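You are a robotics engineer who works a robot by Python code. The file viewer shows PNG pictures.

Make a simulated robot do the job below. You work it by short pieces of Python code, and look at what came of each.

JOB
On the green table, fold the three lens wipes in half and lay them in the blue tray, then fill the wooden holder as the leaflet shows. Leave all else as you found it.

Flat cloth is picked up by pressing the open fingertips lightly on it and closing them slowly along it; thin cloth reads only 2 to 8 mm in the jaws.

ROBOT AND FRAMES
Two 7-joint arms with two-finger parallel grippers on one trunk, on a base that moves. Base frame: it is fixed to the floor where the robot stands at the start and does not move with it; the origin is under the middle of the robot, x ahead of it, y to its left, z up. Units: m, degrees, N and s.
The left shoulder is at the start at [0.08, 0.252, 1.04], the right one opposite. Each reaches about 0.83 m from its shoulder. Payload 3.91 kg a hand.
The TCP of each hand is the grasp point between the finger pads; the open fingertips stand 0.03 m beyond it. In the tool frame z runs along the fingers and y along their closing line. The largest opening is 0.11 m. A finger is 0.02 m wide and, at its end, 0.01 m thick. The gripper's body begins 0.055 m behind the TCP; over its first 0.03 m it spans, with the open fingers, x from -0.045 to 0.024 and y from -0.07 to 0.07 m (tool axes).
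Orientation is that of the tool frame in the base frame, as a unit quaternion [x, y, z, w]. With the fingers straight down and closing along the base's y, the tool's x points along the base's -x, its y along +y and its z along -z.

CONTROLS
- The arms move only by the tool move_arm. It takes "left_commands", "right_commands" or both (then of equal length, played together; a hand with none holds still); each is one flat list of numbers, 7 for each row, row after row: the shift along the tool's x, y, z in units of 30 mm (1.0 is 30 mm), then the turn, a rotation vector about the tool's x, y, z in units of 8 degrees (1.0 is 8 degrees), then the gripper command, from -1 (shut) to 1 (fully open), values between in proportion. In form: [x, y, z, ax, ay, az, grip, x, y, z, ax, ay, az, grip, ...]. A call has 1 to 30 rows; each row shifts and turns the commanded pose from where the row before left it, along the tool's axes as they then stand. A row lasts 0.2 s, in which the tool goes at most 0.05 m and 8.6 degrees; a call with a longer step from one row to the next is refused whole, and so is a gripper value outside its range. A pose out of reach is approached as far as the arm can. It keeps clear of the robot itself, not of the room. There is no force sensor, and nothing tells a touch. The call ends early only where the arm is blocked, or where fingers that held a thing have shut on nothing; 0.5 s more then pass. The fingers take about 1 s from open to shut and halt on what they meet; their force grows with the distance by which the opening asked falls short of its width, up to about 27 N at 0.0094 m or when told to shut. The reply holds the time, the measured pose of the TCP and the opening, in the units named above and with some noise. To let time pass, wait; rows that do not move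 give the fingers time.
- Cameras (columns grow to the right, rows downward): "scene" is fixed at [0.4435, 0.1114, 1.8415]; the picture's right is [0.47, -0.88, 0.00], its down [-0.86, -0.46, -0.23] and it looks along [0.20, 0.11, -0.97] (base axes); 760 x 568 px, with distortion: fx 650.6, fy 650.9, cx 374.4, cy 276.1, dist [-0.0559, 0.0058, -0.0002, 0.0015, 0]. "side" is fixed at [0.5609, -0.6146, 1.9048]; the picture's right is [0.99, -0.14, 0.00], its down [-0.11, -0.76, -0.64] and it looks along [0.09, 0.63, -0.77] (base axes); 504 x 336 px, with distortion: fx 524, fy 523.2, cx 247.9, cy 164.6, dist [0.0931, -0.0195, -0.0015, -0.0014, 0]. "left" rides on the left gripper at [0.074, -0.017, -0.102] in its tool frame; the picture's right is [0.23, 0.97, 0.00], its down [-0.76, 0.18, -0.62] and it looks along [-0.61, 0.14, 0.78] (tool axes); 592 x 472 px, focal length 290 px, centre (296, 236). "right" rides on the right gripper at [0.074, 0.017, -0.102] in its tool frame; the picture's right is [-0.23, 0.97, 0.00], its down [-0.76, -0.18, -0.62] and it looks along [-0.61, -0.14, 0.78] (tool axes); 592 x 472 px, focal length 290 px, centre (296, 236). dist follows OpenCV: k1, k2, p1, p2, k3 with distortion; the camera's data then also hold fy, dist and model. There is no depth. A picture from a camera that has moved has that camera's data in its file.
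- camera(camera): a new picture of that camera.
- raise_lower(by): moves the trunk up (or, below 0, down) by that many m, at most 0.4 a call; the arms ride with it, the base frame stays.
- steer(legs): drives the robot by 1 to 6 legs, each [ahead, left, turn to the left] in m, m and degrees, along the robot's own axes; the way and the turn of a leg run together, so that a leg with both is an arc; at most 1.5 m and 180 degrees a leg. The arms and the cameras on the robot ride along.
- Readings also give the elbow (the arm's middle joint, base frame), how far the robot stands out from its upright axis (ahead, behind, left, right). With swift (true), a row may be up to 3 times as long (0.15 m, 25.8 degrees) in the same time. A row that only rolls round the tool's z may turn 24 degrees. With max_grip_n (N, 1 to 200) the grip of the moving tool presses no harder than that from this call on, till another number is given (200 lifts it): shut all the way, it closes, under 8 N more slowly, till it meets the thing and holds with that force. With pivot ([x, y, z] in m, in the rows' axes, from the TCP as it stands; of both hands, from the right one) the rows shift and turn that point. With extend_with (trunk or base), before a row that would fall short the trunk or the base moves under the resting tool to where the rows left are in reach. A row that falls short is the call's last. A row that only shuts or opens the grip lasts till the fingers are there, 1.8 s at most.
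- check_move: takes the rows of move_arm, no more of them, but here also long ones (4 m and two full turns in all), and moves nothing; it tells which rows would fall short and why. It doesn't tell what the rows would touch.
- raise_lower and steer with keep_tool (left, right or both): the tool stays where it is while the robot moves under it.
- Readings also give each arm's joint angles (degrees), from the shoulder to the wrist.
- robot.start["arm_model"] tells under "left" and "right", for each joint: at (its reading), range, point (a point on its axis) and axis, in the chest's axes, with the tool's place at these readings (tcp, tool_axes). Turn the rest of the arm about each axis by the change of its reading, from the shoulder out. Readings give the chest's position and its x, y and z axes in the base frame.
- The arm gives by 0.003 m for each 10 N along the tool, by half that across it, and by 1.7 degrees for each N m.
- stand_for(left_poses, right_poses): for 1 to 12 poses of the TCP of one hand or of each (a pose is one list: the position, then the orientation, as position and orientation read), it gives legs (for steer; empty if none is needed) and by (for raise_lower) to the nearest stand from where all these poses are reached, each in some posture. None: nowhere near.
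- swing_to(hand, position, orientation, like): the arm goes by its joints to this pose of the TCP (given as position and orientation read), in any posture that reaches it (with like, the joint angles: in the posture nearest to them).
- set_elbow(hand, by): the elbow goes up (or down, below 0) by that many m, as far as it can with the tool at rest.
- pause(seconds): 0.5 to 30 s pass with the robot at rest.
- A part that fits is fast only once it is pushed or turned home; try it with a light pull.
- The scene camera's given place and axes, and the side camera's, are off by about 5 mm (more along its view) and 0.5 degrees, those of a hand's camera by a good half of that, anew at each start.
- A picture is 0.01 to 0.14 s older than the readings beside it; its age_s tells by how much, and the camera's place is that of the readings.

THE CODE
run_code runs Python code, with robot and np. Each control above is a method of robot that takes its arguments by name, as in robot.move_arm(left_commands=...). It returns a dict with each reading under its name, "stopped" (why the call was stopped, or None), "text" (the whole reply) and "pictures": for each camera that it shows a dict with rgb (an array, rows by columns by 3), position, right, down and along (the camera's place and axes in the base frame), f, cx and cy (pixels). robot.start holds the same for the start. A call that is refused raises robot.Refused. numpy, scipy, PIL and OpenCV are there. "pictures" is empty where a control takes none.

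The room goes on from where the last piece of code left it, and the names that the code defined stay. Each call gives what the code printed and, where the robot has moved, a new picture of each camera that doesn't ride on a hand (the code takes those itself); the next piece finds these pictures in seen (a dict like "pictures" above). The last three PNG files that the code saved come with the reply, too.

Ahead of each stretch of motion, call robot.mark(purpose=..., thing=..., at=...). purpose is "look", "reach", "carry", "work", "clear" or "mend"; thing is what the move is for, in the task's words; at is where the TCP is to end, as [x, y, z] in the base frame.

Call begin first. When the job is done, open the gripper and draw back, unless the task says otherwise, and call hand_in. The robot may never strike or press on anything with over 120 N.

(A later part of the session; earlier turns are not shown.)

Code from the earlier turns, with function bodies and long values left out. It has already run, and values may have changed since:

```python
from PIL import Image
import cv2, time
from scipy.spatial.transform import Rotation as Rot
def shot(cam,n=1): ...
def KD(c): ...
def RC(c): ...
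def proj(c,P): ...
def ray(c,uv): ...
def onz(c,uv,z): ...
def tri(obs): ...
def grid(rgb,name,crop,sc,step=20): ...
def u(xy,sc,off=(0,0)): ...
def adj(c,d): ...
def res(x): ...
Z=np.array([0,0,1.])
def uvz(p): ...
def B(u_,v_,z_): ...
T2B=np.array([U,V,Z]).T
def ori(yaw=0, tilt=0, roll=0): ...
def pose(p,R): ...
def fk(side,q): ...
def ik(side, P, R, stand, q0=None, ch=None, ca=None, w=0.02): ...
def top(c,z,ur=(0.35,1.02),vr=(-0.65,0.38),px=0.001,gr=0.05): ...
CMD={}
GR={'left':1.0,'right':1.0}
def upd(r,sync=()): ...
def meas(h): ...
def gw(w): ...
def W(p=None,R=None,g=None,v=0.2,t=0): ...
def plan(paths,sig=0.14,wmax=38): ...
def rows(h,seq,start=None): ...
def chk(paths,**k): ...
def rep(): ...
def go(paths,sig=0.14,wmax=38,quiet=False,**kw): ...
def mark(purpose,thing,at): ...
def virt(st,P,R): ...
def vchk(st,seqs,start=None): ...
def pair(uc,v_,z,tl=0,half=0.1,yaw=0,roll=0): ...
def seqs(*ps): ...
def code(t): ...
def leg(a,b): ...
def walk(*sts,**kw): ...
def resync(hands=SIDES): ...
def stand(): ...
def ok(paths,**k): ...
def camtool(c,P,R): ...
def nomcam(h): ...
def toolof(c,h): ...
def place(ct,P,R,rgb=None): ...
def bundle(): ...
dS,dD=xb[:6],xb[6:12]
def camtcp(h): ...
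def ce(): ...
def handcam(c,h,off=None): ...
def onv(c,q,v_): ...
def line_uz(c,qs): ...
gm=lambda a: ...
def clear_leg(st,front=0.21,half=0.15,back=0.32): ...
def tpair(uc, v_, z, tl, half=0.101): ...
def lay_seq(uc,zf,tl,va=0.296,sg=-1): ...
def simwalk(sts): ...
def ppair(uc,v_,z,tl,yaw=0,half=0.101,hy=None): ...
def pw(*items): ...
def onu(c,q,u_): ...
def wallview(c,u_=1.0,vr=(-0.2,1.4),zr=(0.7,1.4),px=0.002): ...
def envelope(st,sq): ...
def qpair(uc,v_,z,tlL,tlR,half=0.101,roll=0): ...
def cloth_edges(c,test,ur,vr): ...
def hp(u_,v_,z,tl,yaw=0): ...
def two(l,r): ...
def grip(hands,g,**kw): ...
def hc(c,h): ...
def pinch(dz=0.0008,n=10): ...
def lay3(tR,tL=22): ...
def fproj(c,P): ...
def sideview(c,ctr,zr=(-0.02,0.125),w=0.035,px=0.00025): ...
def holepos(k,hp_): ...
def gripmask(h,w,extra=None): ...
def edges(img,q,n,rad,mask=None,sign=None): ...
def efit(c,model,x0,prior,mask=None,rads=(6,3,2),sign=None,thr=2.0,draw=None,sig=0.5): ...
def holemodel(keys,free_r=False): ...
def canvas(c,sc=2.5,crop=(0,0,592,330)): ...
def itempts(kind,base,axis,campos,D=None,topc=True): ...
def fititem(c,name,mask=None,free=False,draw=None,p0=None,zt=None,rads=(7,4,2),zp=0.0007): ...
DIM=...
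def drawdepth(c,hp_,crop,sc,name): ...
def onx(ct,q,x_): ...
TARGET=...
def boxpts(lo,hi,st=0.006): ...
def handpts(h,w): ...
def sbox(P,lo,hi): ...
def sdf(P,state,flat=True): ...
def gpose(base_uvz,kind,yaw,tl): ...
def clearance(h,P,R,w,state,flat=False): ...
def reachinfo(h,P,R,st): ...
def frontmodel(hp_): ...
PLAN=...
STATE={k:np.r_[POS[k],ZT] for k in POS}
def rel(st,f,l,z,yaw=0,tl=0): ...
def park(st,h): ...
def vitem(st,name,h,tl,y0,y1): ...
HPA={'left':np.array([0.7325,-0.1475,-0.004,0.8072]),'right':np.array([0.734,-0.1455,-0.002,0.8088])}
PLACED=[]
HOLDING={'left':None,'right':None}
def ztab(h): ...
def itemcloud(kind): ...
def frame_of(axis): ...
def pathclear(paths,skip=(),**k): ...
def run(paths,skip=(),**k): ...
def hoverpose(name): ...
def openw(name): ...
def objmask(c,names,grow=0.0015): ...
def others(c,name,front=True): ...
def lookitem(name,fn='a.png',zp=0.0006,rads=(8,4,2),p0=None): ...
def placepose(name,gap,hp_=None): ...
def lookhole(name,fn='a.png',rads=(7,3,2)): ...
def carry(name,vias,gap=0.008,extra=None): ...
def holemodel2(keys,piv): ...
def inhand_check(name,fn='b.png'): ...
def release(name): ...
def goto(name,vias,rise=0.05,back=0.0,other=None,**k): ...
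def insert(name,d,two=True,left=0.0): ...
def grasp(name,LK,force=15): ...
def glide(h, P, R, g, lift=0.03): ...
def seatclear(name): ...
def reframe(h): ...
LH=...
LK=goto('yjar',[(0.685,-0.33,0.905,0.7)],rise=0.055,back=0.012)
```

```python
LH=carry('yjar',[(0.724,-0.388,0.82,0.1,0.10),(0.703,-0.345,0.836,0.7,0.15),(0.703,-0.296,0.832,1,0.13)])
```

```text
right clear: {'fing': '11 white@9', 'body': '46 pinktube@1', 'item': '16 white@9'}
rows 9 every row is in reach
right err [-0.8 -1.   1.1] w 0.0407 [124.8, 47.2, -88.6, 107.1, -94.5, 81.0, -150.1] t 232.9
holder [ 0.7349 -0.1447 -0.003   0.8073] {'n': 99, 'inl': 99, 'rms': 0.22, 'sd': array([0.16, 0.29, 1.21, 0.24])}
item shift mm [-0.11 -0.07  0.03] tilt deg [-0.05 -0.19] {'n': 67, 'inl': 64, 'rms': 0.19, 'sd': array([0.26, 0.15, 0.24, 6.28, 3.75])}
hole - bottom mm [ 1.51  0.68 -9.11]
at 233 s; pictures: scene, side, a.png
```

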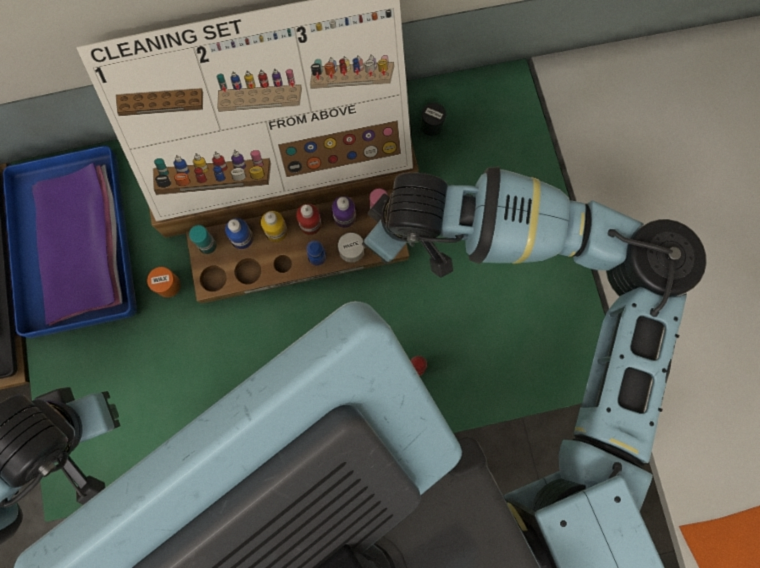

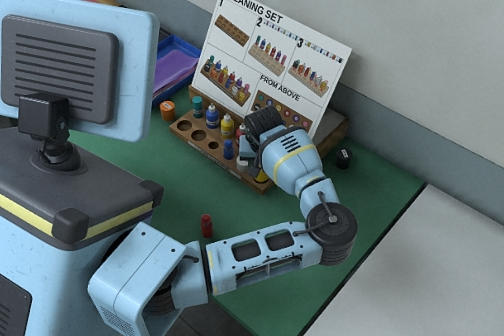

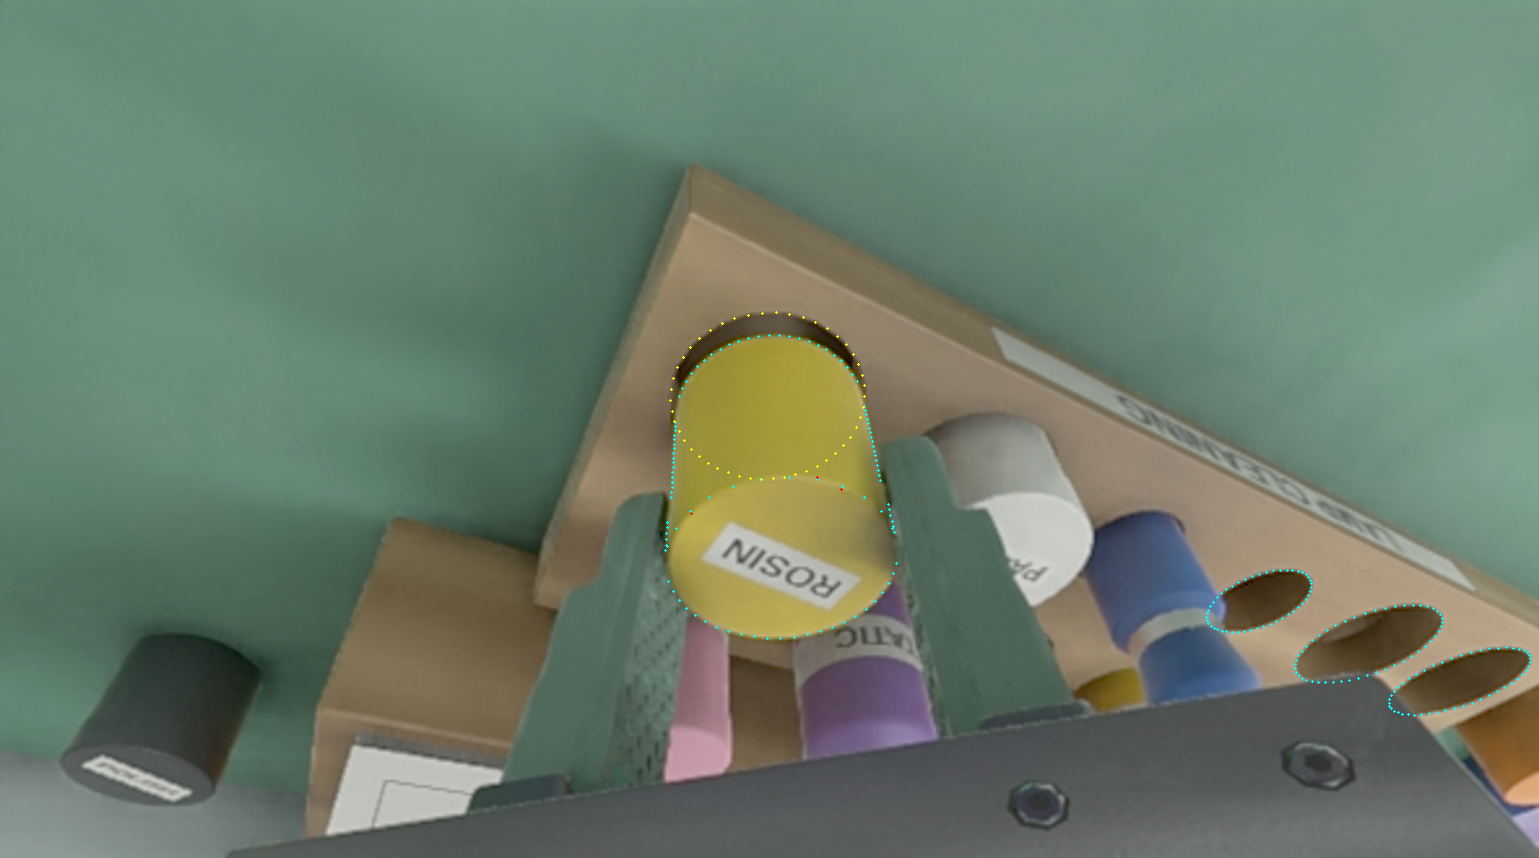

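```python
insert('yjar',LH[0],left=0.001)
```

```text
lag mm [ 0.2 -0.3 -0.9]
lag mm [ 0.3 -0.1  0.1]
bottom at [ 0.7058 -0.2898  0.7914] t 235.3
at 235 s; pictures: scene, side, b.png
```

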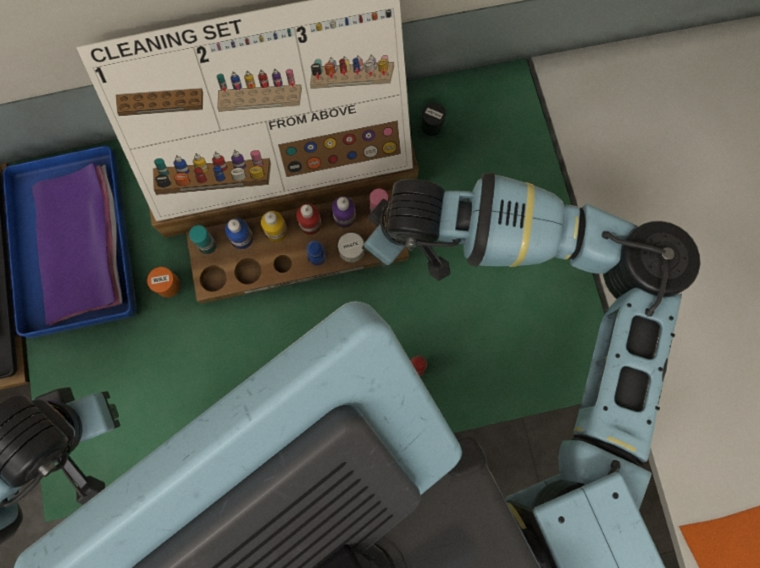

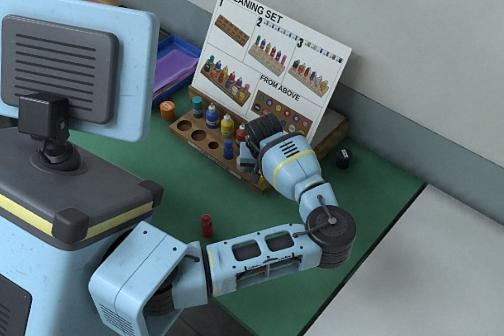

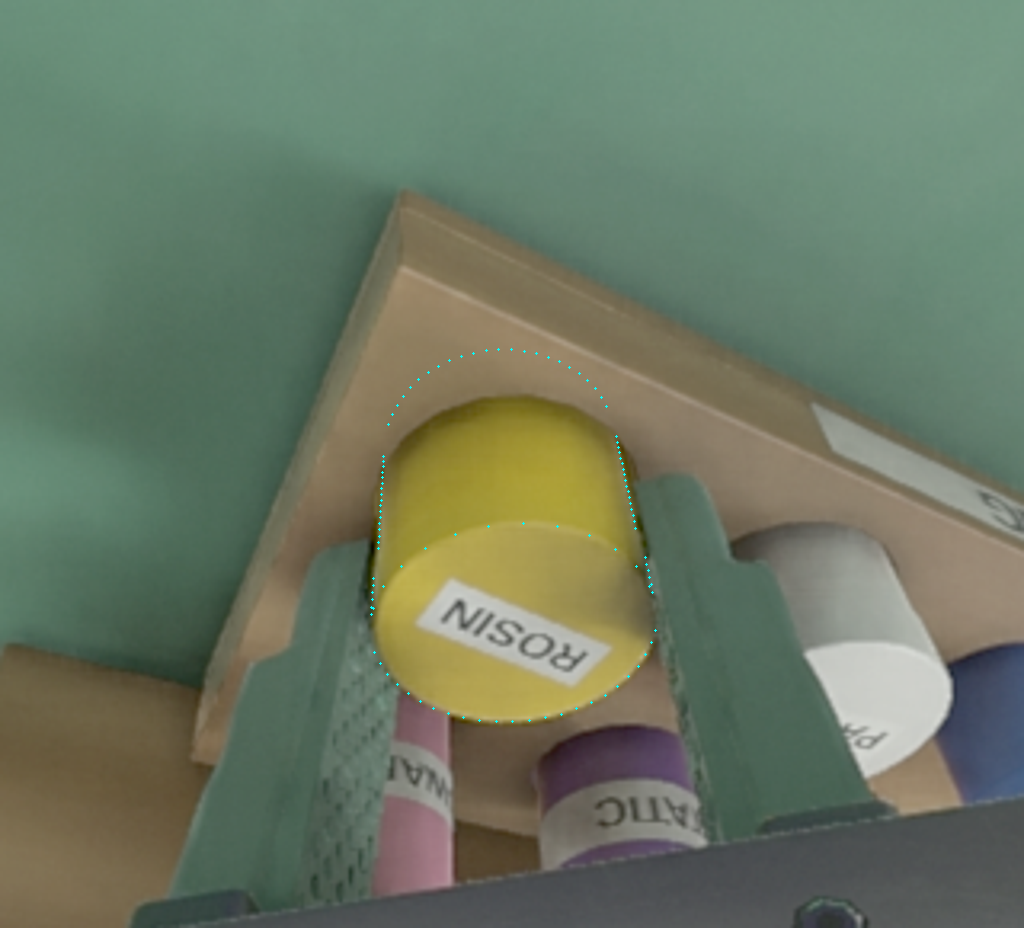

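```python
release('yjar')
LK=goto('rvial',[(0.62,-0.30,0.92,0.45),(0.51,-0.294,0.915,0.95)],rise=0.05,back=0.012)
```

```text
grip [0.0479] t 235.9 None
right clear: {'fing': '2 yjar@1', 'body': '41 pinktube@1'}
rows 12 every row is in reach
right err [-0.8 -0.6  0.4] w 0.0479 [132.8, 47.3, -89.3, 142.6, -83.0, 91.0, -65.6] t 238.6
rvial at [ 0.4946 -0.2909  0.7836] {'n': 80, 'inl': 80, 'rms': 0.25, 'sd': array([0.25, 0.13, 0.58])} in tool y 4.1
at 239 s; pictures: scene, side, a.png
```

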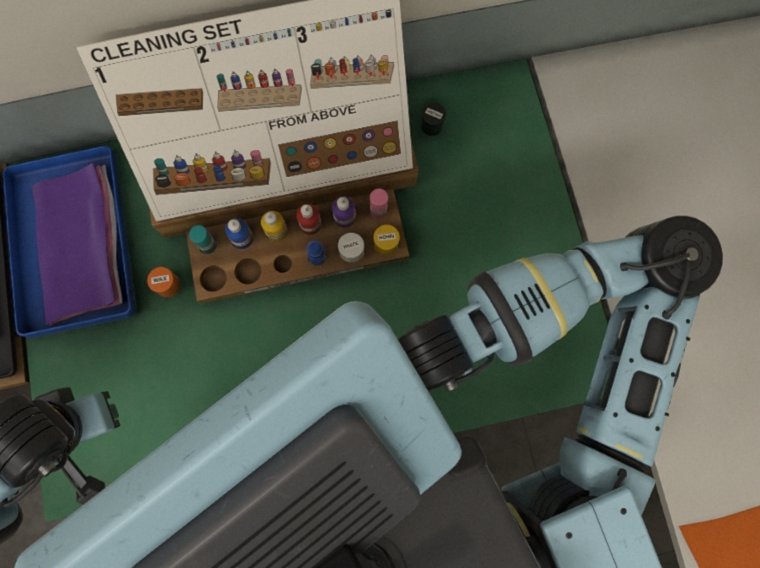

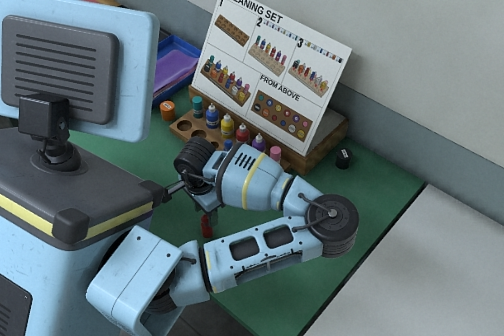

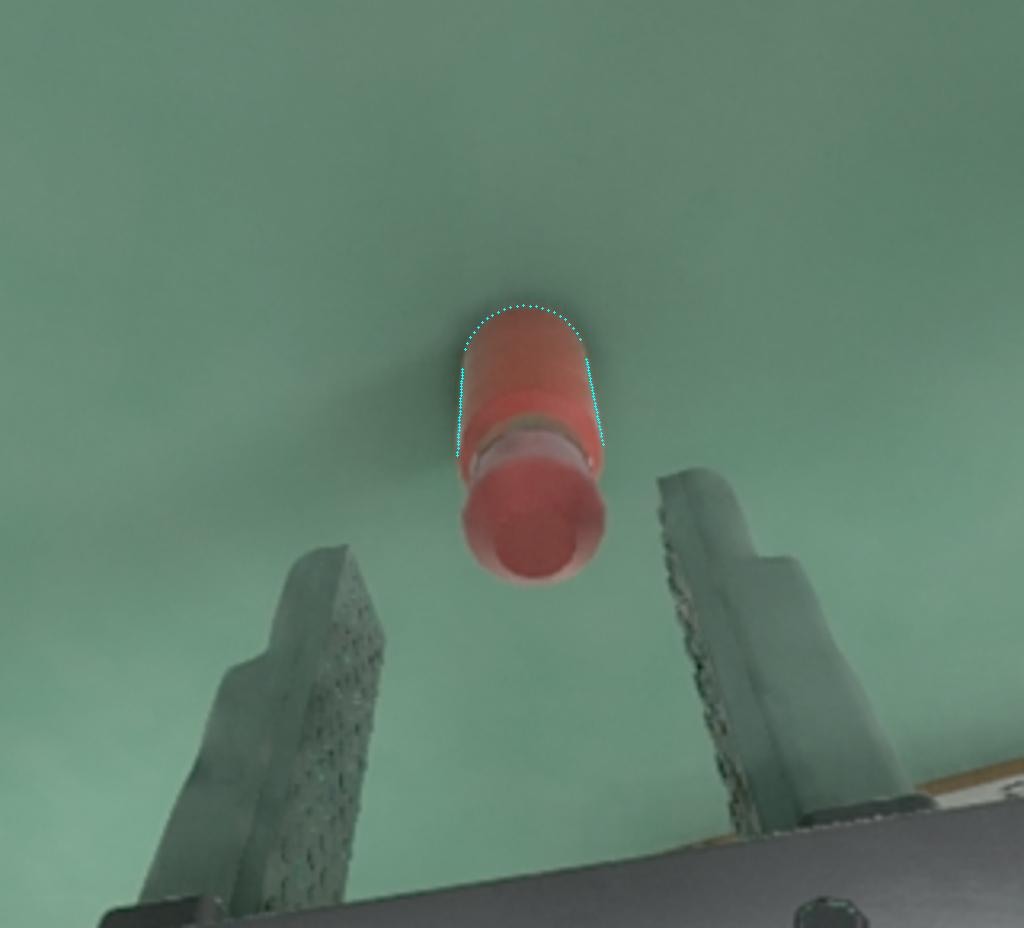

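```python
c=grasp('rvial',LK)
seatclear('rvial')
```

```text
right clear: {'fing': '8 rvial@6', 'body': '45 rvial@6'}
rows 6 every row is in reach
right err [-0.8 -1.   0.7] w 0.0479 [126.0, 46.6, -94.2, 142.5, -93.7, 88.7, -64.9] t 240.2
grip [0.027] t 241.6 None
held at [ 0.4947 -0.2911  0.7833] {'n': 39, 'inl': 39, 'rms': 0.15, 'sd': array([0.17, 0.15, 0.2 ])} moved [ 0.  -0.2 -0.3] in hand [ 2.464   0.2437 58.8699] err [-0.8 -1.   0.5]
seated clearance [((np.float64(0.01137753952690157), 'holder'), (np.float64(0.019270855580483612), 'bbot')), ((np.float64(0.011370904591503361), 'holder'), (np.float64(0.019270855580483612), 'bbot'))]
at 242 s; pictures: scene, side, b.png
```

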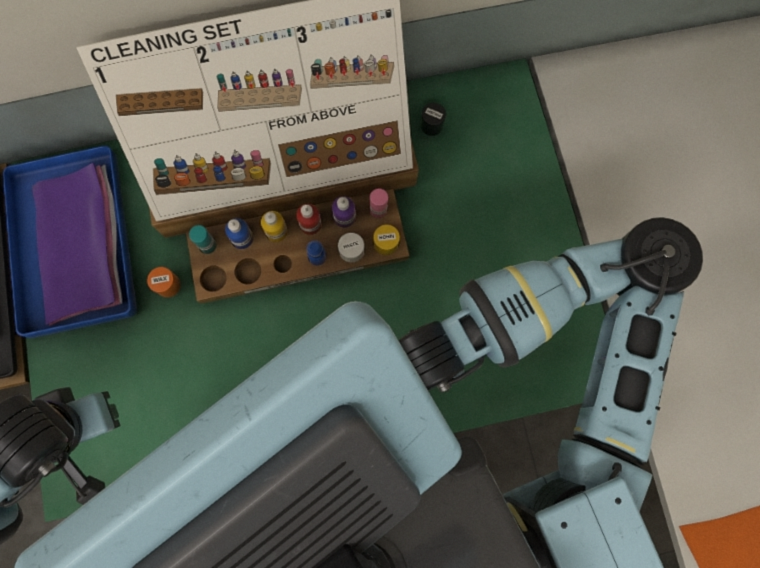

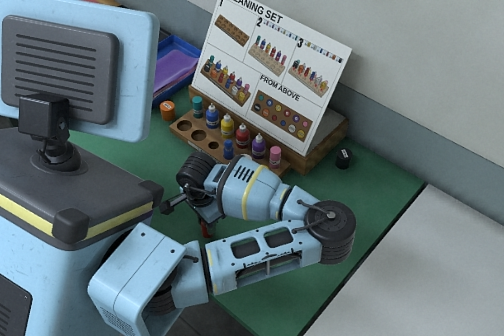

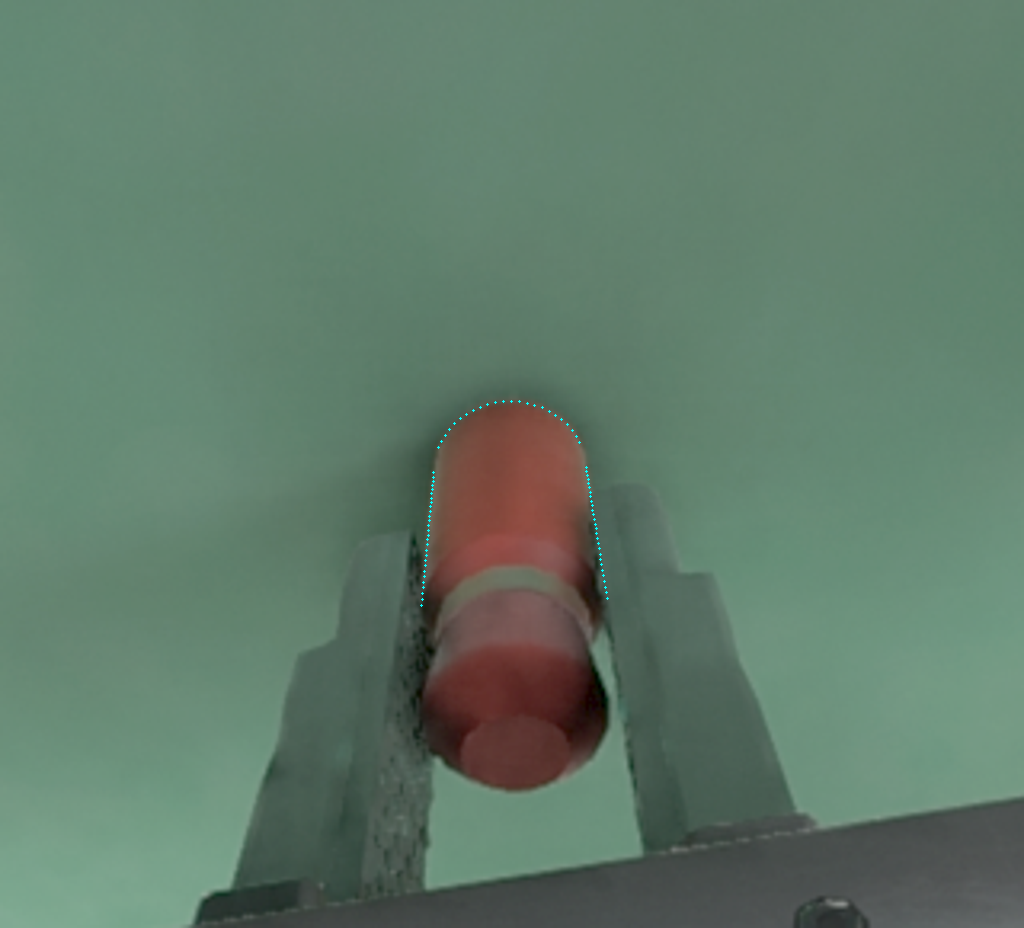

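```python
LH=carry('rvial',[(0.499,-0.288,0.812,0,0.10),(0.61,-0.16,0.838,0.6,0.22),(0.698,-0.117,0.835,1,0.18)])
```

```text
right clear: {'fing': '15 bvial@10', 'body': '43 ybot@12', 'item': '25 bvial@10'}
rows 12 every row is in reach
right err [-1.2 -0.9  0.5] w 0.027 [127.4, 12.6, -91.6, 78.5, -89.3, 89.5, -99.7] t 244.3
holder [ 0.7338 -0.1439 -0.003   0.8077] {'n': 117, 'inl': 117, 'rms': 0.2, 'sd': array([0.23, 0.14, 1.74, 0.28])}
item shift mm [-0.11  0.04 -0.01] tilt deg [-0.09 -0.13] {'n': 38, 'inl': 38, 'rms': 0.19, 'sd': array([0.29, 0.18, 0.38, 7.09, 3.77])}
hole - bottom mm [ 0.37  0.7  -8.25]
at 244 s; pictures: scene, side, a.png
```

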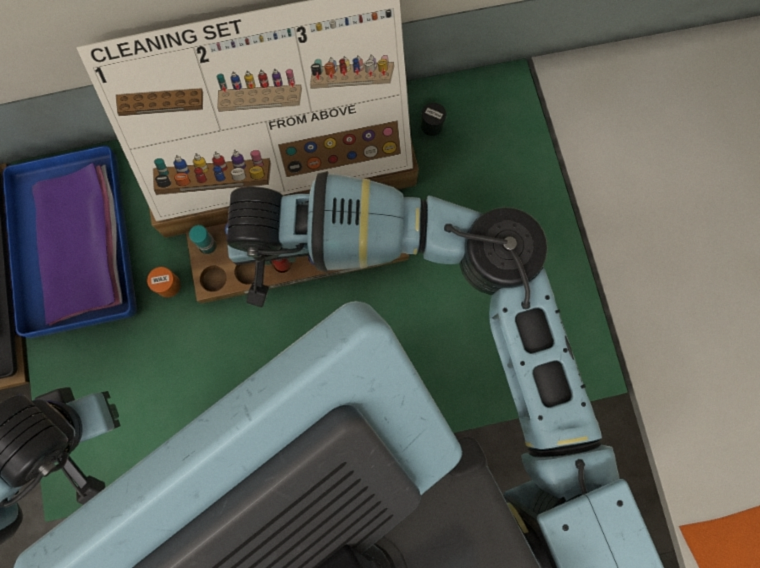

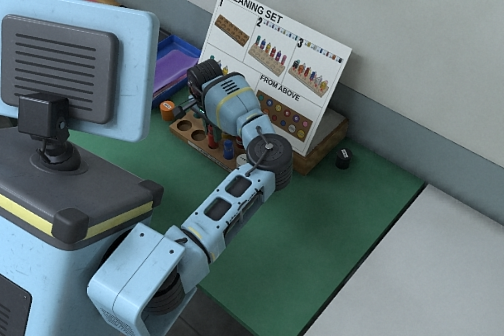

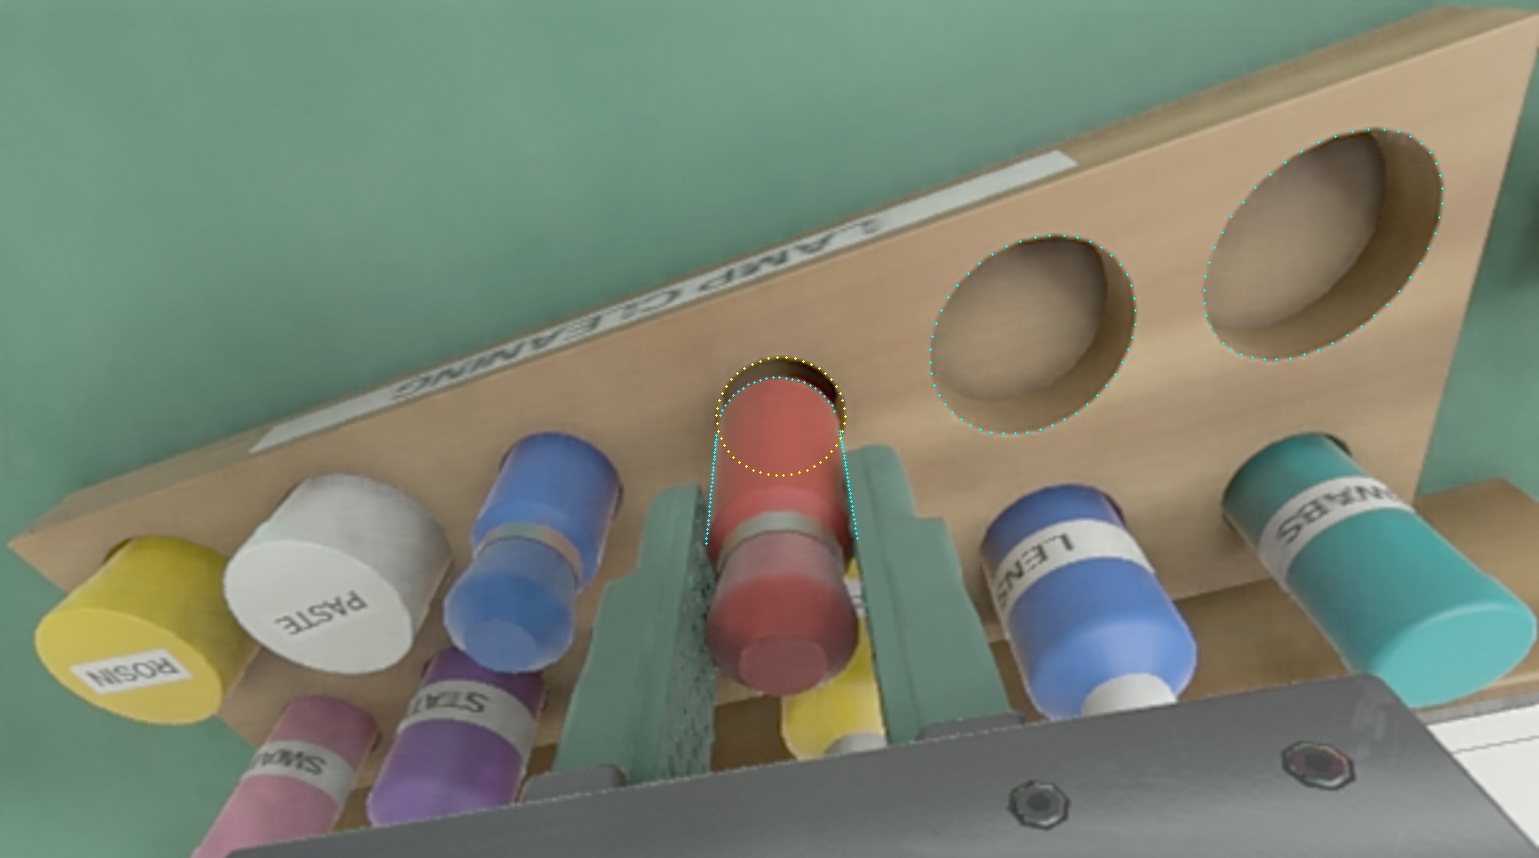

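```python
insert('rvial',LH[0]+np.array([0.0002,0,0]),left=0.001)
```

```text
lag mm [0.2 0.1 0.4]
lag mm [ 0.  -0.   0.5]
bottom at [ 0.7053 -0.1151  0.7925] t 246.6
at 247 s; pictures: scene, side, b.png
```

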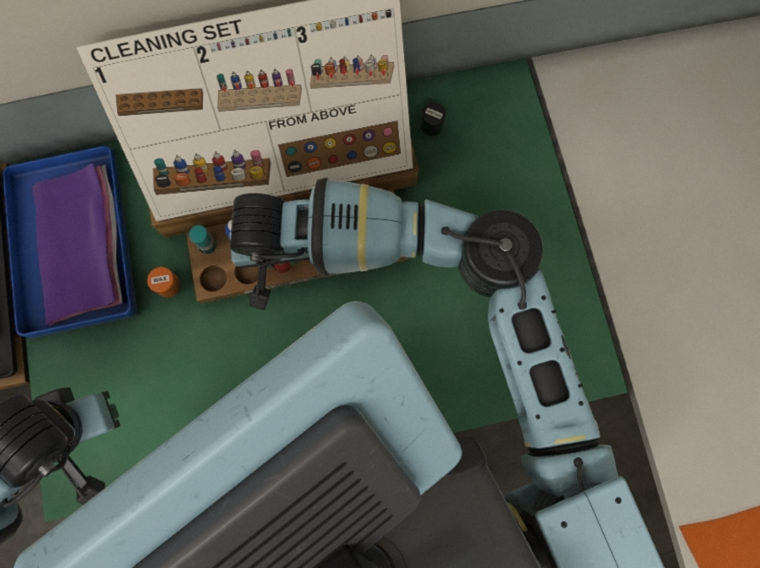

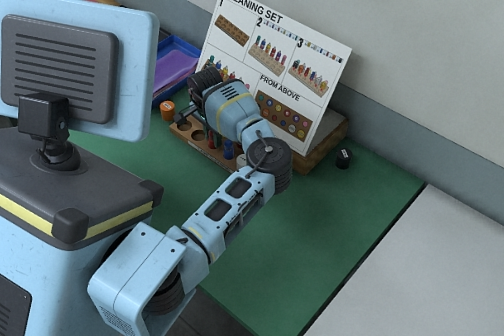

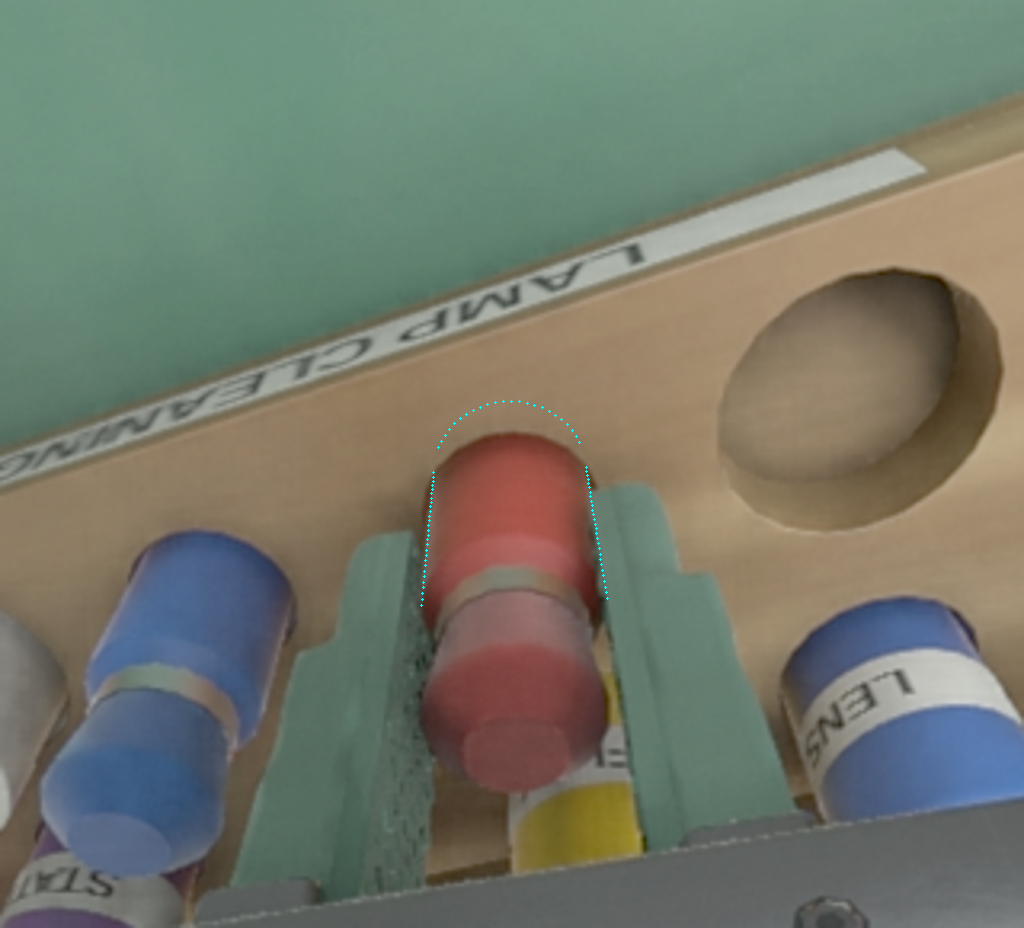

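```python
def seated(n,h): return holepos(TARGET[n],HPA[h])-Z*0.0155
base_={n:seated(n,'right') for n in PLACED+['rvial']}
def f_(t): return ['%.1f %s'%(d*1000,o) for d,o in t]
for first in ['black','orange']:
    print('--- first',first)
    for n in ['black','orange']:
        h,tl,y0,y1=PLAN[n]; st_={m:seated(m,h) for m in PLACED+['rvial']}
        o='orange' if n=='black' else 'black'
        st_[o]=seated(o,h) if first==o else STATE[o]
        for yy in ([-150,-140,-130,-120] if n=='black' else [-50,-42,-30,-15,0]):
            P,R=gpose(seated(n,h),'jar',yy,tl); print(n,yy,f_(clearance(h,P,R,0.049,st_,True)))
for tl,yy in [(-30,-122),(-25,-122),(-30,-130),(-30,-115)]:
    P,R=gpose(STATE['black'],'jar',yy,tl); print('pick',tl,yy,f_(clearance('right',P,R,0.06,base_,True)), uvz(R.apply([0,0,1])).round(2), uvz(R.apply([1,0,0])).round(2))
```

```text
--- first black
black -150 ['7.1 holder', '24.8 rvial']
black -140 ['7.1 holder', '12.6 rvial']
black -130 ['7.1 holder', '11.0 rvial']
black -120 ['6.9 teal', '11.0 bbot']
orange -50 ['8.2 holder', '20.7 bbot']
orange -42 ['7.4 black', '22.8 bbot']
orange -30 ['2.5 black', '27.2 bbot']
orange -15 ['0.8 black', '31.3 bbot']
orange 0 ['2.4 black', '32.8 ybot']
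--- first orange
black -150 ['0.5 orange', '24.8 rvial']
black -140 ['2.1 orange', '12.6 rvial']
black -130 ['7.1 holder', '11.0 rvial']
black -120 ['6.9 teal', '11.0 bbot']
orange -50 ['8.2 holder', '20.7 bbot']
orange -42 ['8.2 holder', '22.8 bbot']
orange -30 ['8.2 holder', '27.2 bbot']
orange -15 ['6.4 rvial', '31.3 bbot']
orange 0 ['6.4 rvial', '32.8 ybot']
pick -30 -122 ['20.0 stand', '30.9 leaflet'] [ 0.26  0.42 -0.87] [0.46 0.73 0.5 ]
pick -25 -122 ['20.5 stand', '20.4 leaflet'] [ 0.22  0.36 -0.91] [0.48 0.77 0.42]
pick -30 -130 ['16.7 stand', '26.7 leaflet'] [ 0.32  0.38 -0.87] [0.56 0.66 0.5 ]
pick -30 -115 ['22.6 table', '29.3 leaflet'] [ 0.21  0.45 -0.87] [0.37 0.78 0.5 ]
at 247 s; pictures: none, as the robot has not moved
```

```python
for y1 in (-140,-146,-152): print(y1,vitem(stand(),'black','right',-30,-122,y1))
def goto_paths(name,vias,rise,back):
    h,tl,y0,y1=PLAN[name]; P,R=hoverpose(name); P0,R0_=CMD[h]; ws=[]
    xb_=R0_.apply([1,0,0])*[1,1,0]; ws.append(W(P0+Z*rise+xb_/np.linalg.norm(xb_)*back,v=0.12))
    for (u_,v_,z_,f) in vias: ws.append(W(B(u_,v_,z_),R0_*Rot.from_rotvec((R0_.inv()*R).as_rotvec()*f),openw(name),v=0.22))
    ws.append(W(P,R,openw(name),v=0.13)); return {h:ws}
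print(uvz(hoverpose('black')[0]))
vb=[(0.665,-0.25,0.945,0.3),(0.72,-0.46,0.935,0.75),(0.84,-0.475,0.905,1)]
H_,G_=HOLDING['right'],GR['right']; S_=STATE['rvial']; HOLDING['right']=None; GR['right']=gw(0.035); STATE['rvial']=seated('rvial','right')
try:
    pa=goto_paths('black',vb,0.065,0.015); pathclear(pa); ok(pa)
    for i,(p,R,g) in enumerate(plan(pa)['right']):
        print(i+1,uvz(p).round(3),f_(clearance('right',p,R,round((g+1)*0.055,3),STATE,True)))
finally:
    HOLDING['right'],GR['right']=H_,G_; STATE['rvial']=S_
```

```text
-140 ok
-146 ok
-152 ok
[ 0.9001 -0.4245  0.8719]
right clear: {'fing': '2 rvial@2', 'body': '22 bbot@1'}
rows 25 every row is in reach
1 [ 0.704 -0.114  0.855] ['3.0 rvial', '24.8 bbot']
2 [ 0.701 -0.114  0.871] ['3.1 rvial', '40.6 bbot']
3 [ 0.696 -0.114  0.892] ['6.0 rvial', '62.4 bbot']
4 [ 0.691 -0.121  0.91 ] ['20.8 rvial', '81.0 bbot']
5 [ 0.685 -0.141  0.921] ['31.5 rvial', '90.8 ybot']
6 [ 0.68  -0.168  0.927] ['40.8 bvial', '97.1 ybot']
7 [ 0.675 -0.196  0.933] ['46.8 bvial', '103.0 rbot']
8 [ 0.67  -0.224  0.939] ['55.3 bvial', '109.2 pbot']
9 [ 0.669 -0.252  0.943] ['64.9 pbot', '111.9 pbot']
10 [ 0.673 -0.28   0.943] ['62.4 pbot', '118.0 pbot']
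11 [ 0.68  -0.308  0.942] ['57.2 pinktube', '110.8 leaflet']
12 [ 0.688 -0.337  0.941] ['56.7 pinktube', '103.3 leaflet']
13 [ 0.695 -0.365  0.94 ] ['65.4 pinktube', '103.4 leaflet']
14 [ 0.703 -0.393  0.938] ['80.3 stand', '113.8 leaflet']
15 [ 0.71  -0.421  0.937] ['85.1 stand', '119.5 leaflet']
16 [ 0.72  -0.447  0.935] ['93.0 stand', '129.0 leaflet']
17 [ 0.74  -0.461  0.93 ] ['95.9 leaflet', '133.5 leaflet']
18 [ 0.768 -0.466  0.923] ['95.4 leaflet', '119.5 leaflet']
19 [ 0.797 -0.47   0.916] ['82.4 stand', '103.0 leaflet']
20 [ 0.825 -0.471  0.908] ['71.8 black', '94.5 leaflet']
21 [ 0.848 -0.465  0.9  ] ['56.5 black', '78.1 leaflet']
22 [ 0.867 -0.452  0.89 ] ['39.1 black', '58.2 leaflet']
23 [ 0.884 -0.438  0.881] ['24.1 black', '41.7 leaflet']
24 [ 0.896 -0.428  0.874] ['16.9 black', '31.4 leaflet']
25 [ 0.9   -0.424  0.872] ['15.4 black', '28.1 leaflet']
at 247 s; pictures: scene, side
```

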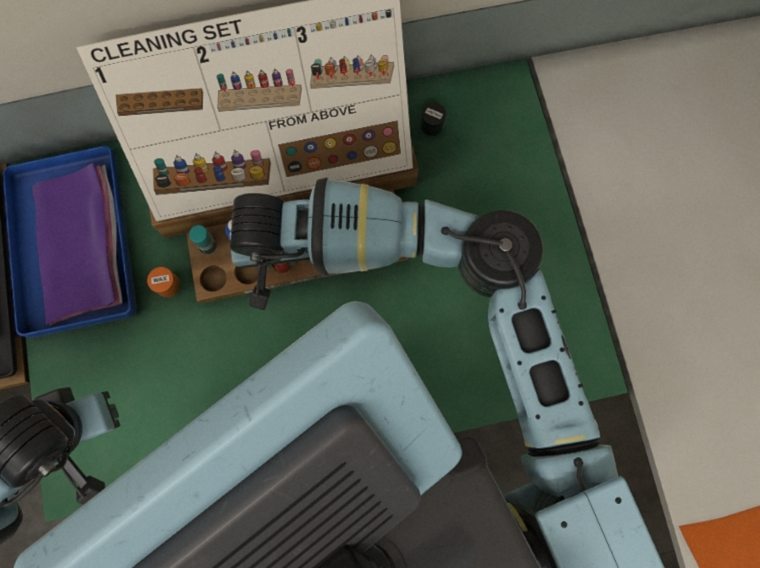

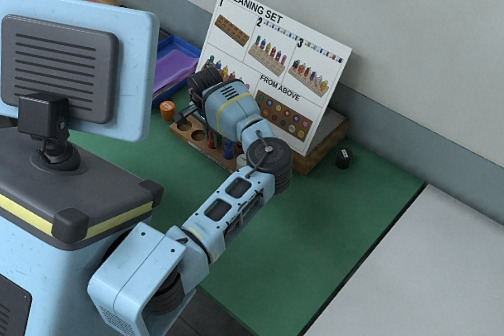

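```python
ims=[]
for cam,c_,d_,box in (('scene',S,dS,(330,0,560,220)),('side',D,dD,(260,10,440,190))):
    c=adj(c_,d_); im=cv2.resize(seen[cam]['rgb'][box[1]:box[3],box[0]:box[2]],None,fx=4,fy=4,interpolation=cv2.INTER_CUBIC)
    L=np.array([[0.801+0.159*t,-0.36,0.855+0.245*t] for t in np.linspace(0,1,30)]+[[0.797+0.2*t,-0.366,0.854] for t in np.linspace(0,1,20)])
    for p in fproj(c,L@T2B.T): cv2.circle(im,tuple(int(a) for a in (p-box[:2]+0.5)*4),2,(255,0,0),-1)
    ims.append(im)
Hh=max(i.shape[0] for i in ims); Image.fromarray(np.hstack([np.pad(i,((0,Hh-i.shape[0]),(0,0),(0,0))) for i in ims])).save('a.png')
```

```text
Traceback (most recent call last):
  File "code102", line 3, in <module>
    for cam,c_,d_,box in (('scene',S,dS,(330,0,560,220)),('side',D,dD,(260,10,440,190))):
                                   ^
NameError: name 'S' is not defined
at 247 s; pictures: none, as the robot has not moved
```

```python
ims=[]
for cam,d_,box in (('scene',dS,(330,0,560,220)),('side',dD,(260,10,440,190))):
    c=adj(seen[cam],d_); im=cv2.resize(seen[cam]['rgb'][box[1]:box[3],box[0]:box[2]],None,fx=4,fy=4,interpolation=cv2.INTER_CUBIC)
    L=np.array([[0.801+0.159*t,-0.36,0.855+0.245*t] for t in np.linspace(0,1,30)]+[[0.797+0.2*t,-0.366,0.854] for t in np.linspace(0,1,20)])
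    for p in fproj(c,L@T2B.T): cv2.circle(im,tuple(int(a) for a in (p-box[:2]+0.5)*4),2,(255,0,0),-1)
    ims.append(im)
Hh=max(i.shape[0] for i in ims); Image.fromarray(np.hstack([np.pad(i,((0,Hh-i.shape[0]),(0,0),(0,0))) for i in ims])).save('a.png')
```

```text
at 247 s; pictures: a.png
```

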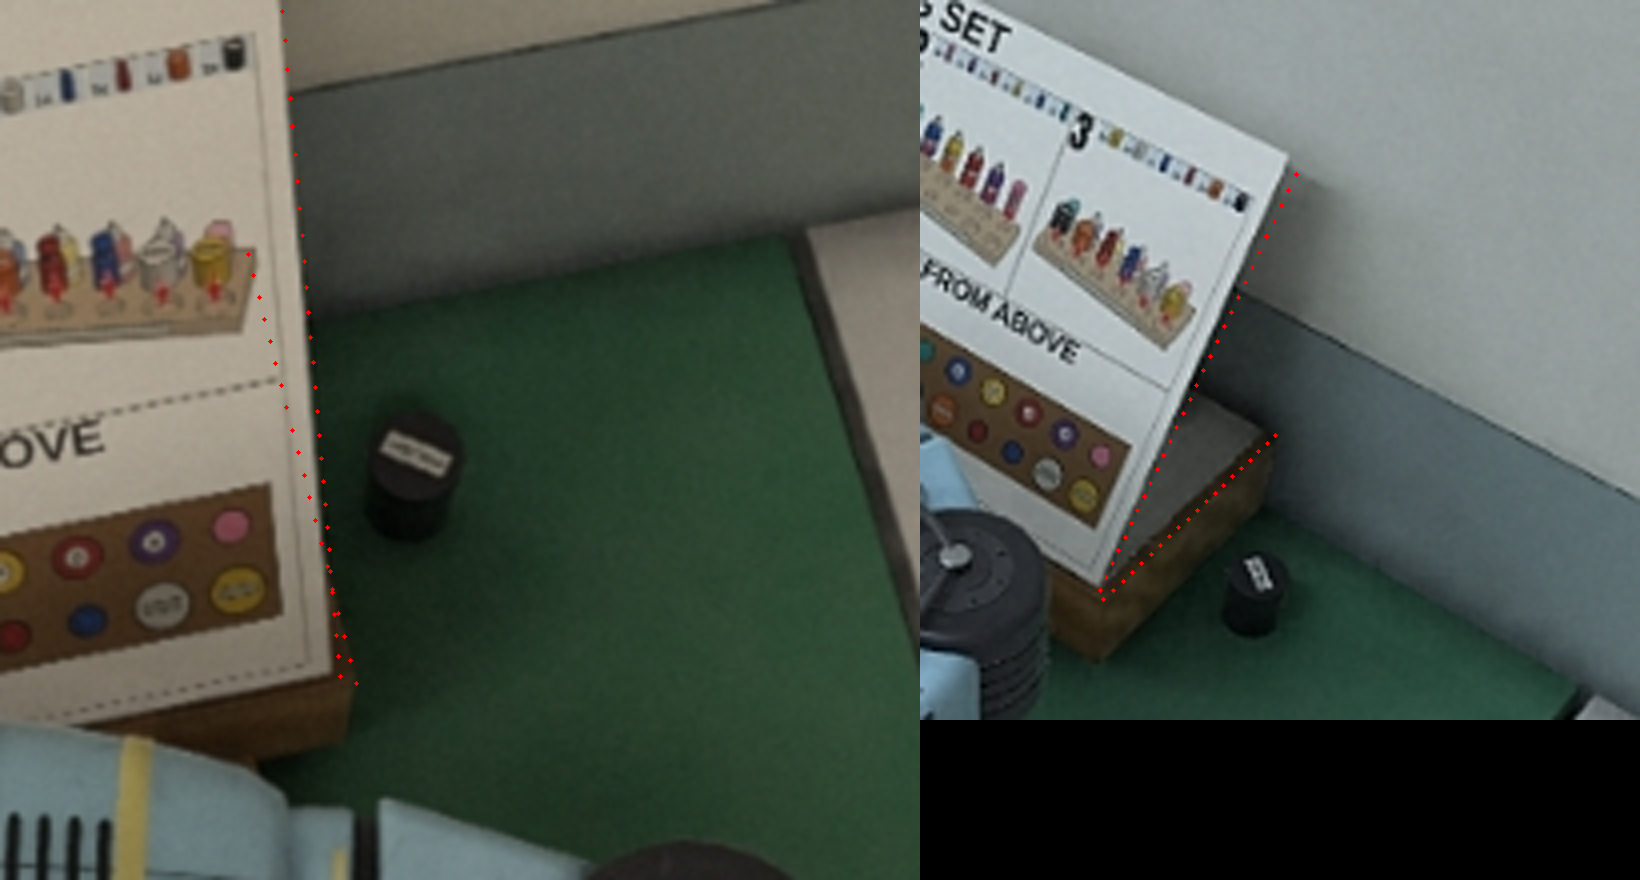

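```python
PLAN['black']=('right',-30,-122,-147)
release('rvial')
LK=goto('black',vb,rise=0.065,back=0.015)
```

```text
grip [0.035] t 247.2 None
right clear: {'fing': '2 rvial@2', 'body': '22 bbot@1'}
rows 25 every row is in reach
right err [-1.  -0.9  0.6] w 0.0593 [121.0, 42.4, -84.2, 51.1, -73.9, 69.6, -43.5] t 252.5
black at [ 0.906  -0.4177  0.7833] {'n': 81, 'inl': 68, 'rms': 0.42, 'sd': array([0.24, 0.22, 0.56])} in tool y 0.8
at 253 s; pictures: scene, side, a.png
```

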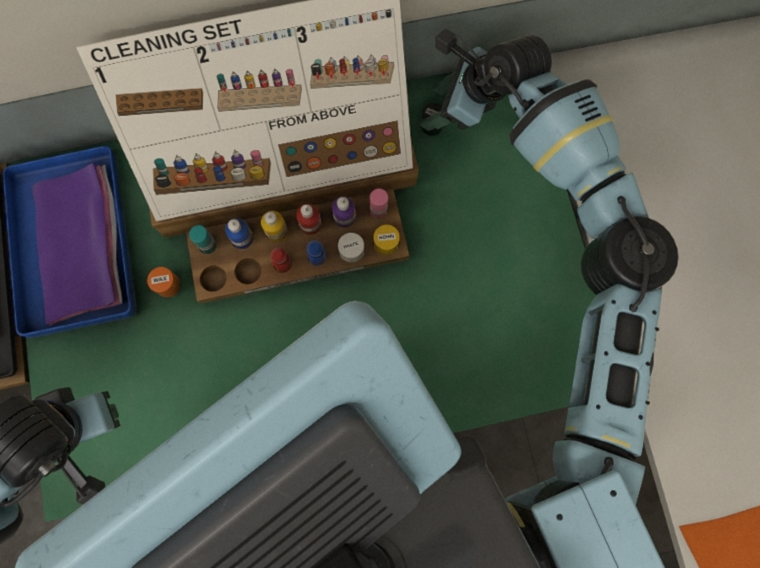

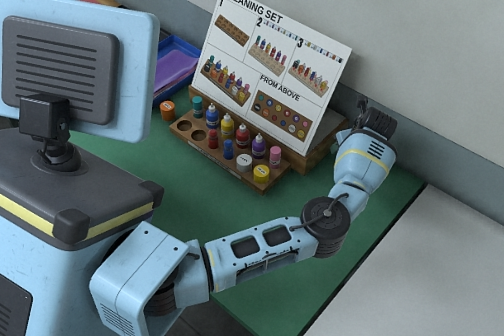

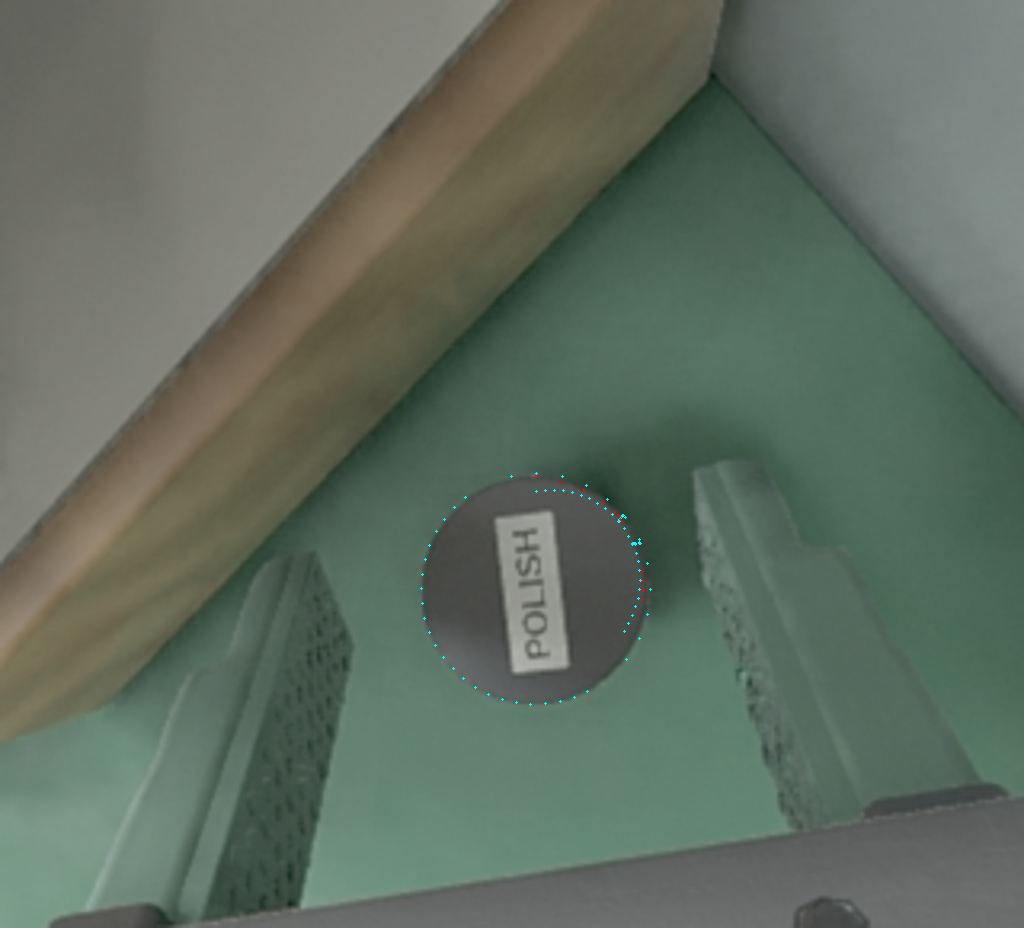

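```python
itempts0=itempts
TOPONLY=[True]
def itempts(kind,base,axis,campos,D=None,topc=True):
    if kind=='jar' and TOPONLY[0]:
        D=D or DIM[kind]; e1=np.cross([0,1.,0],axis); e1/=np.linalg.norm(e1); e2=np.cross(axis,e1); a=np.linspace(0,2*np.pi,72,endpoint=False)[:,None]
        return base+D['h']*axis+D['rt']*(np.cos(a)*e1+np.sin(a)*e2), -np.sin(a)*e1+np.cos(a)*e2
    return itempts0(kind,base,axis,campos,D,topc)
LK=lookitem('black')
c=hc(shot('right',1),'right'); print(uvz(np.array(c['position'])))
```

```text
black at [ 0.9054 -0.4177  0.7825] {'n': 72, 'inl': 61, 'rms': 0.33, 'sd': array([0.18, 0.14, 0.5 ])} in tool y 0.3
[ 0.9223 -0.4208  0.9979]
at 253 s; pictures: a.png
```

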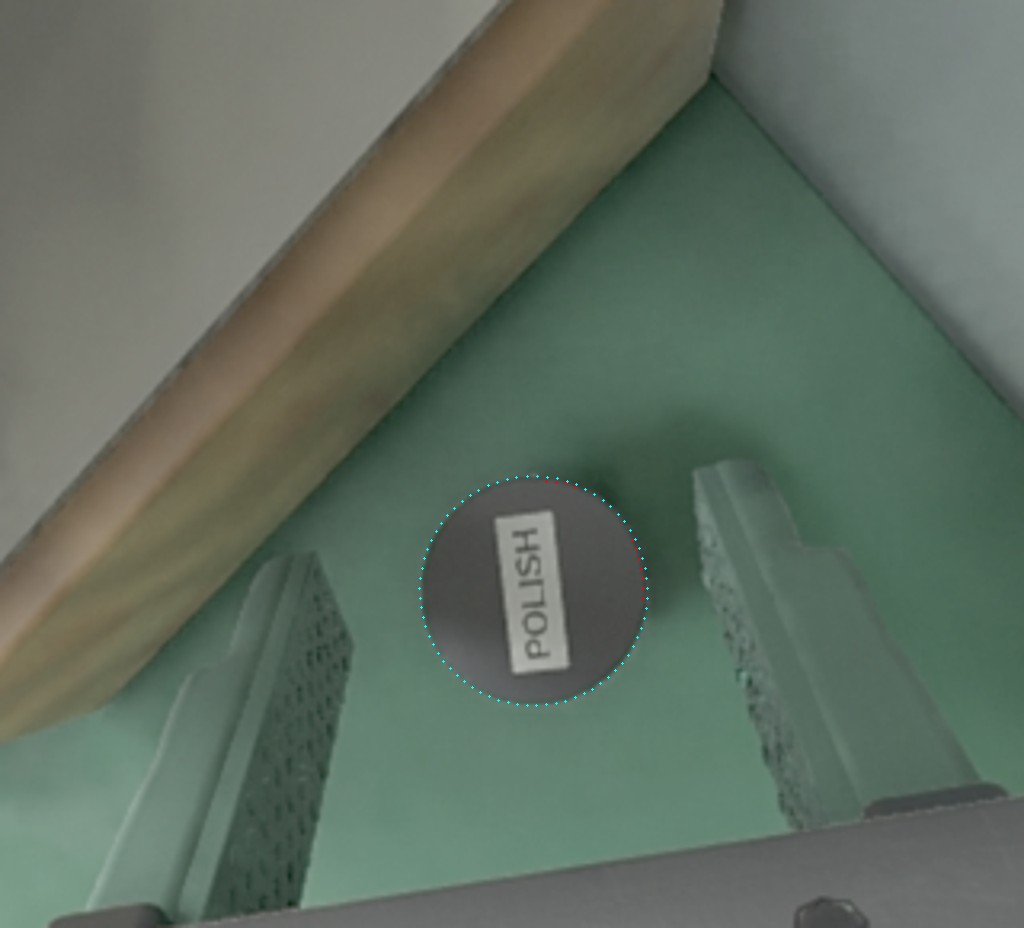

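```python
c=grasp('black',LK)
seatclear('black')
```

```text
right clear: {'fing': '7 black@3', 'body': '28 leaflet@5'}
rows 5 every row is in reach
right err [-0.2 -1.3  1.5] w 0.0593 [117.5, 42.0, -84.0, 50.2, -74.0, 66.5, -45.1] t 253.8
grip [0.0407] t 255.2 None
held at [ 0.9059 -0.418   0.7832] {'n': 39, 'inl': 31, 'rms': 0.38, 'sd': array([0.26, 0.16, 0.2 ])} moved [ 0.4 -0.3  0.7] in hand [-19.6946  -0.2704  51.7781] err [-0.1 -1.   1.5]
seated clearance [((np.float64(0.006652222393153662), 'holder'), (np.float64(0.021158317227994872), 'rvial')), ((np.float64(0.006644615592600545), 'holder'), (np.float64(0.021158317227994872), 'rvial'))]
at 255 s; pictures: scene, side, b.png
```

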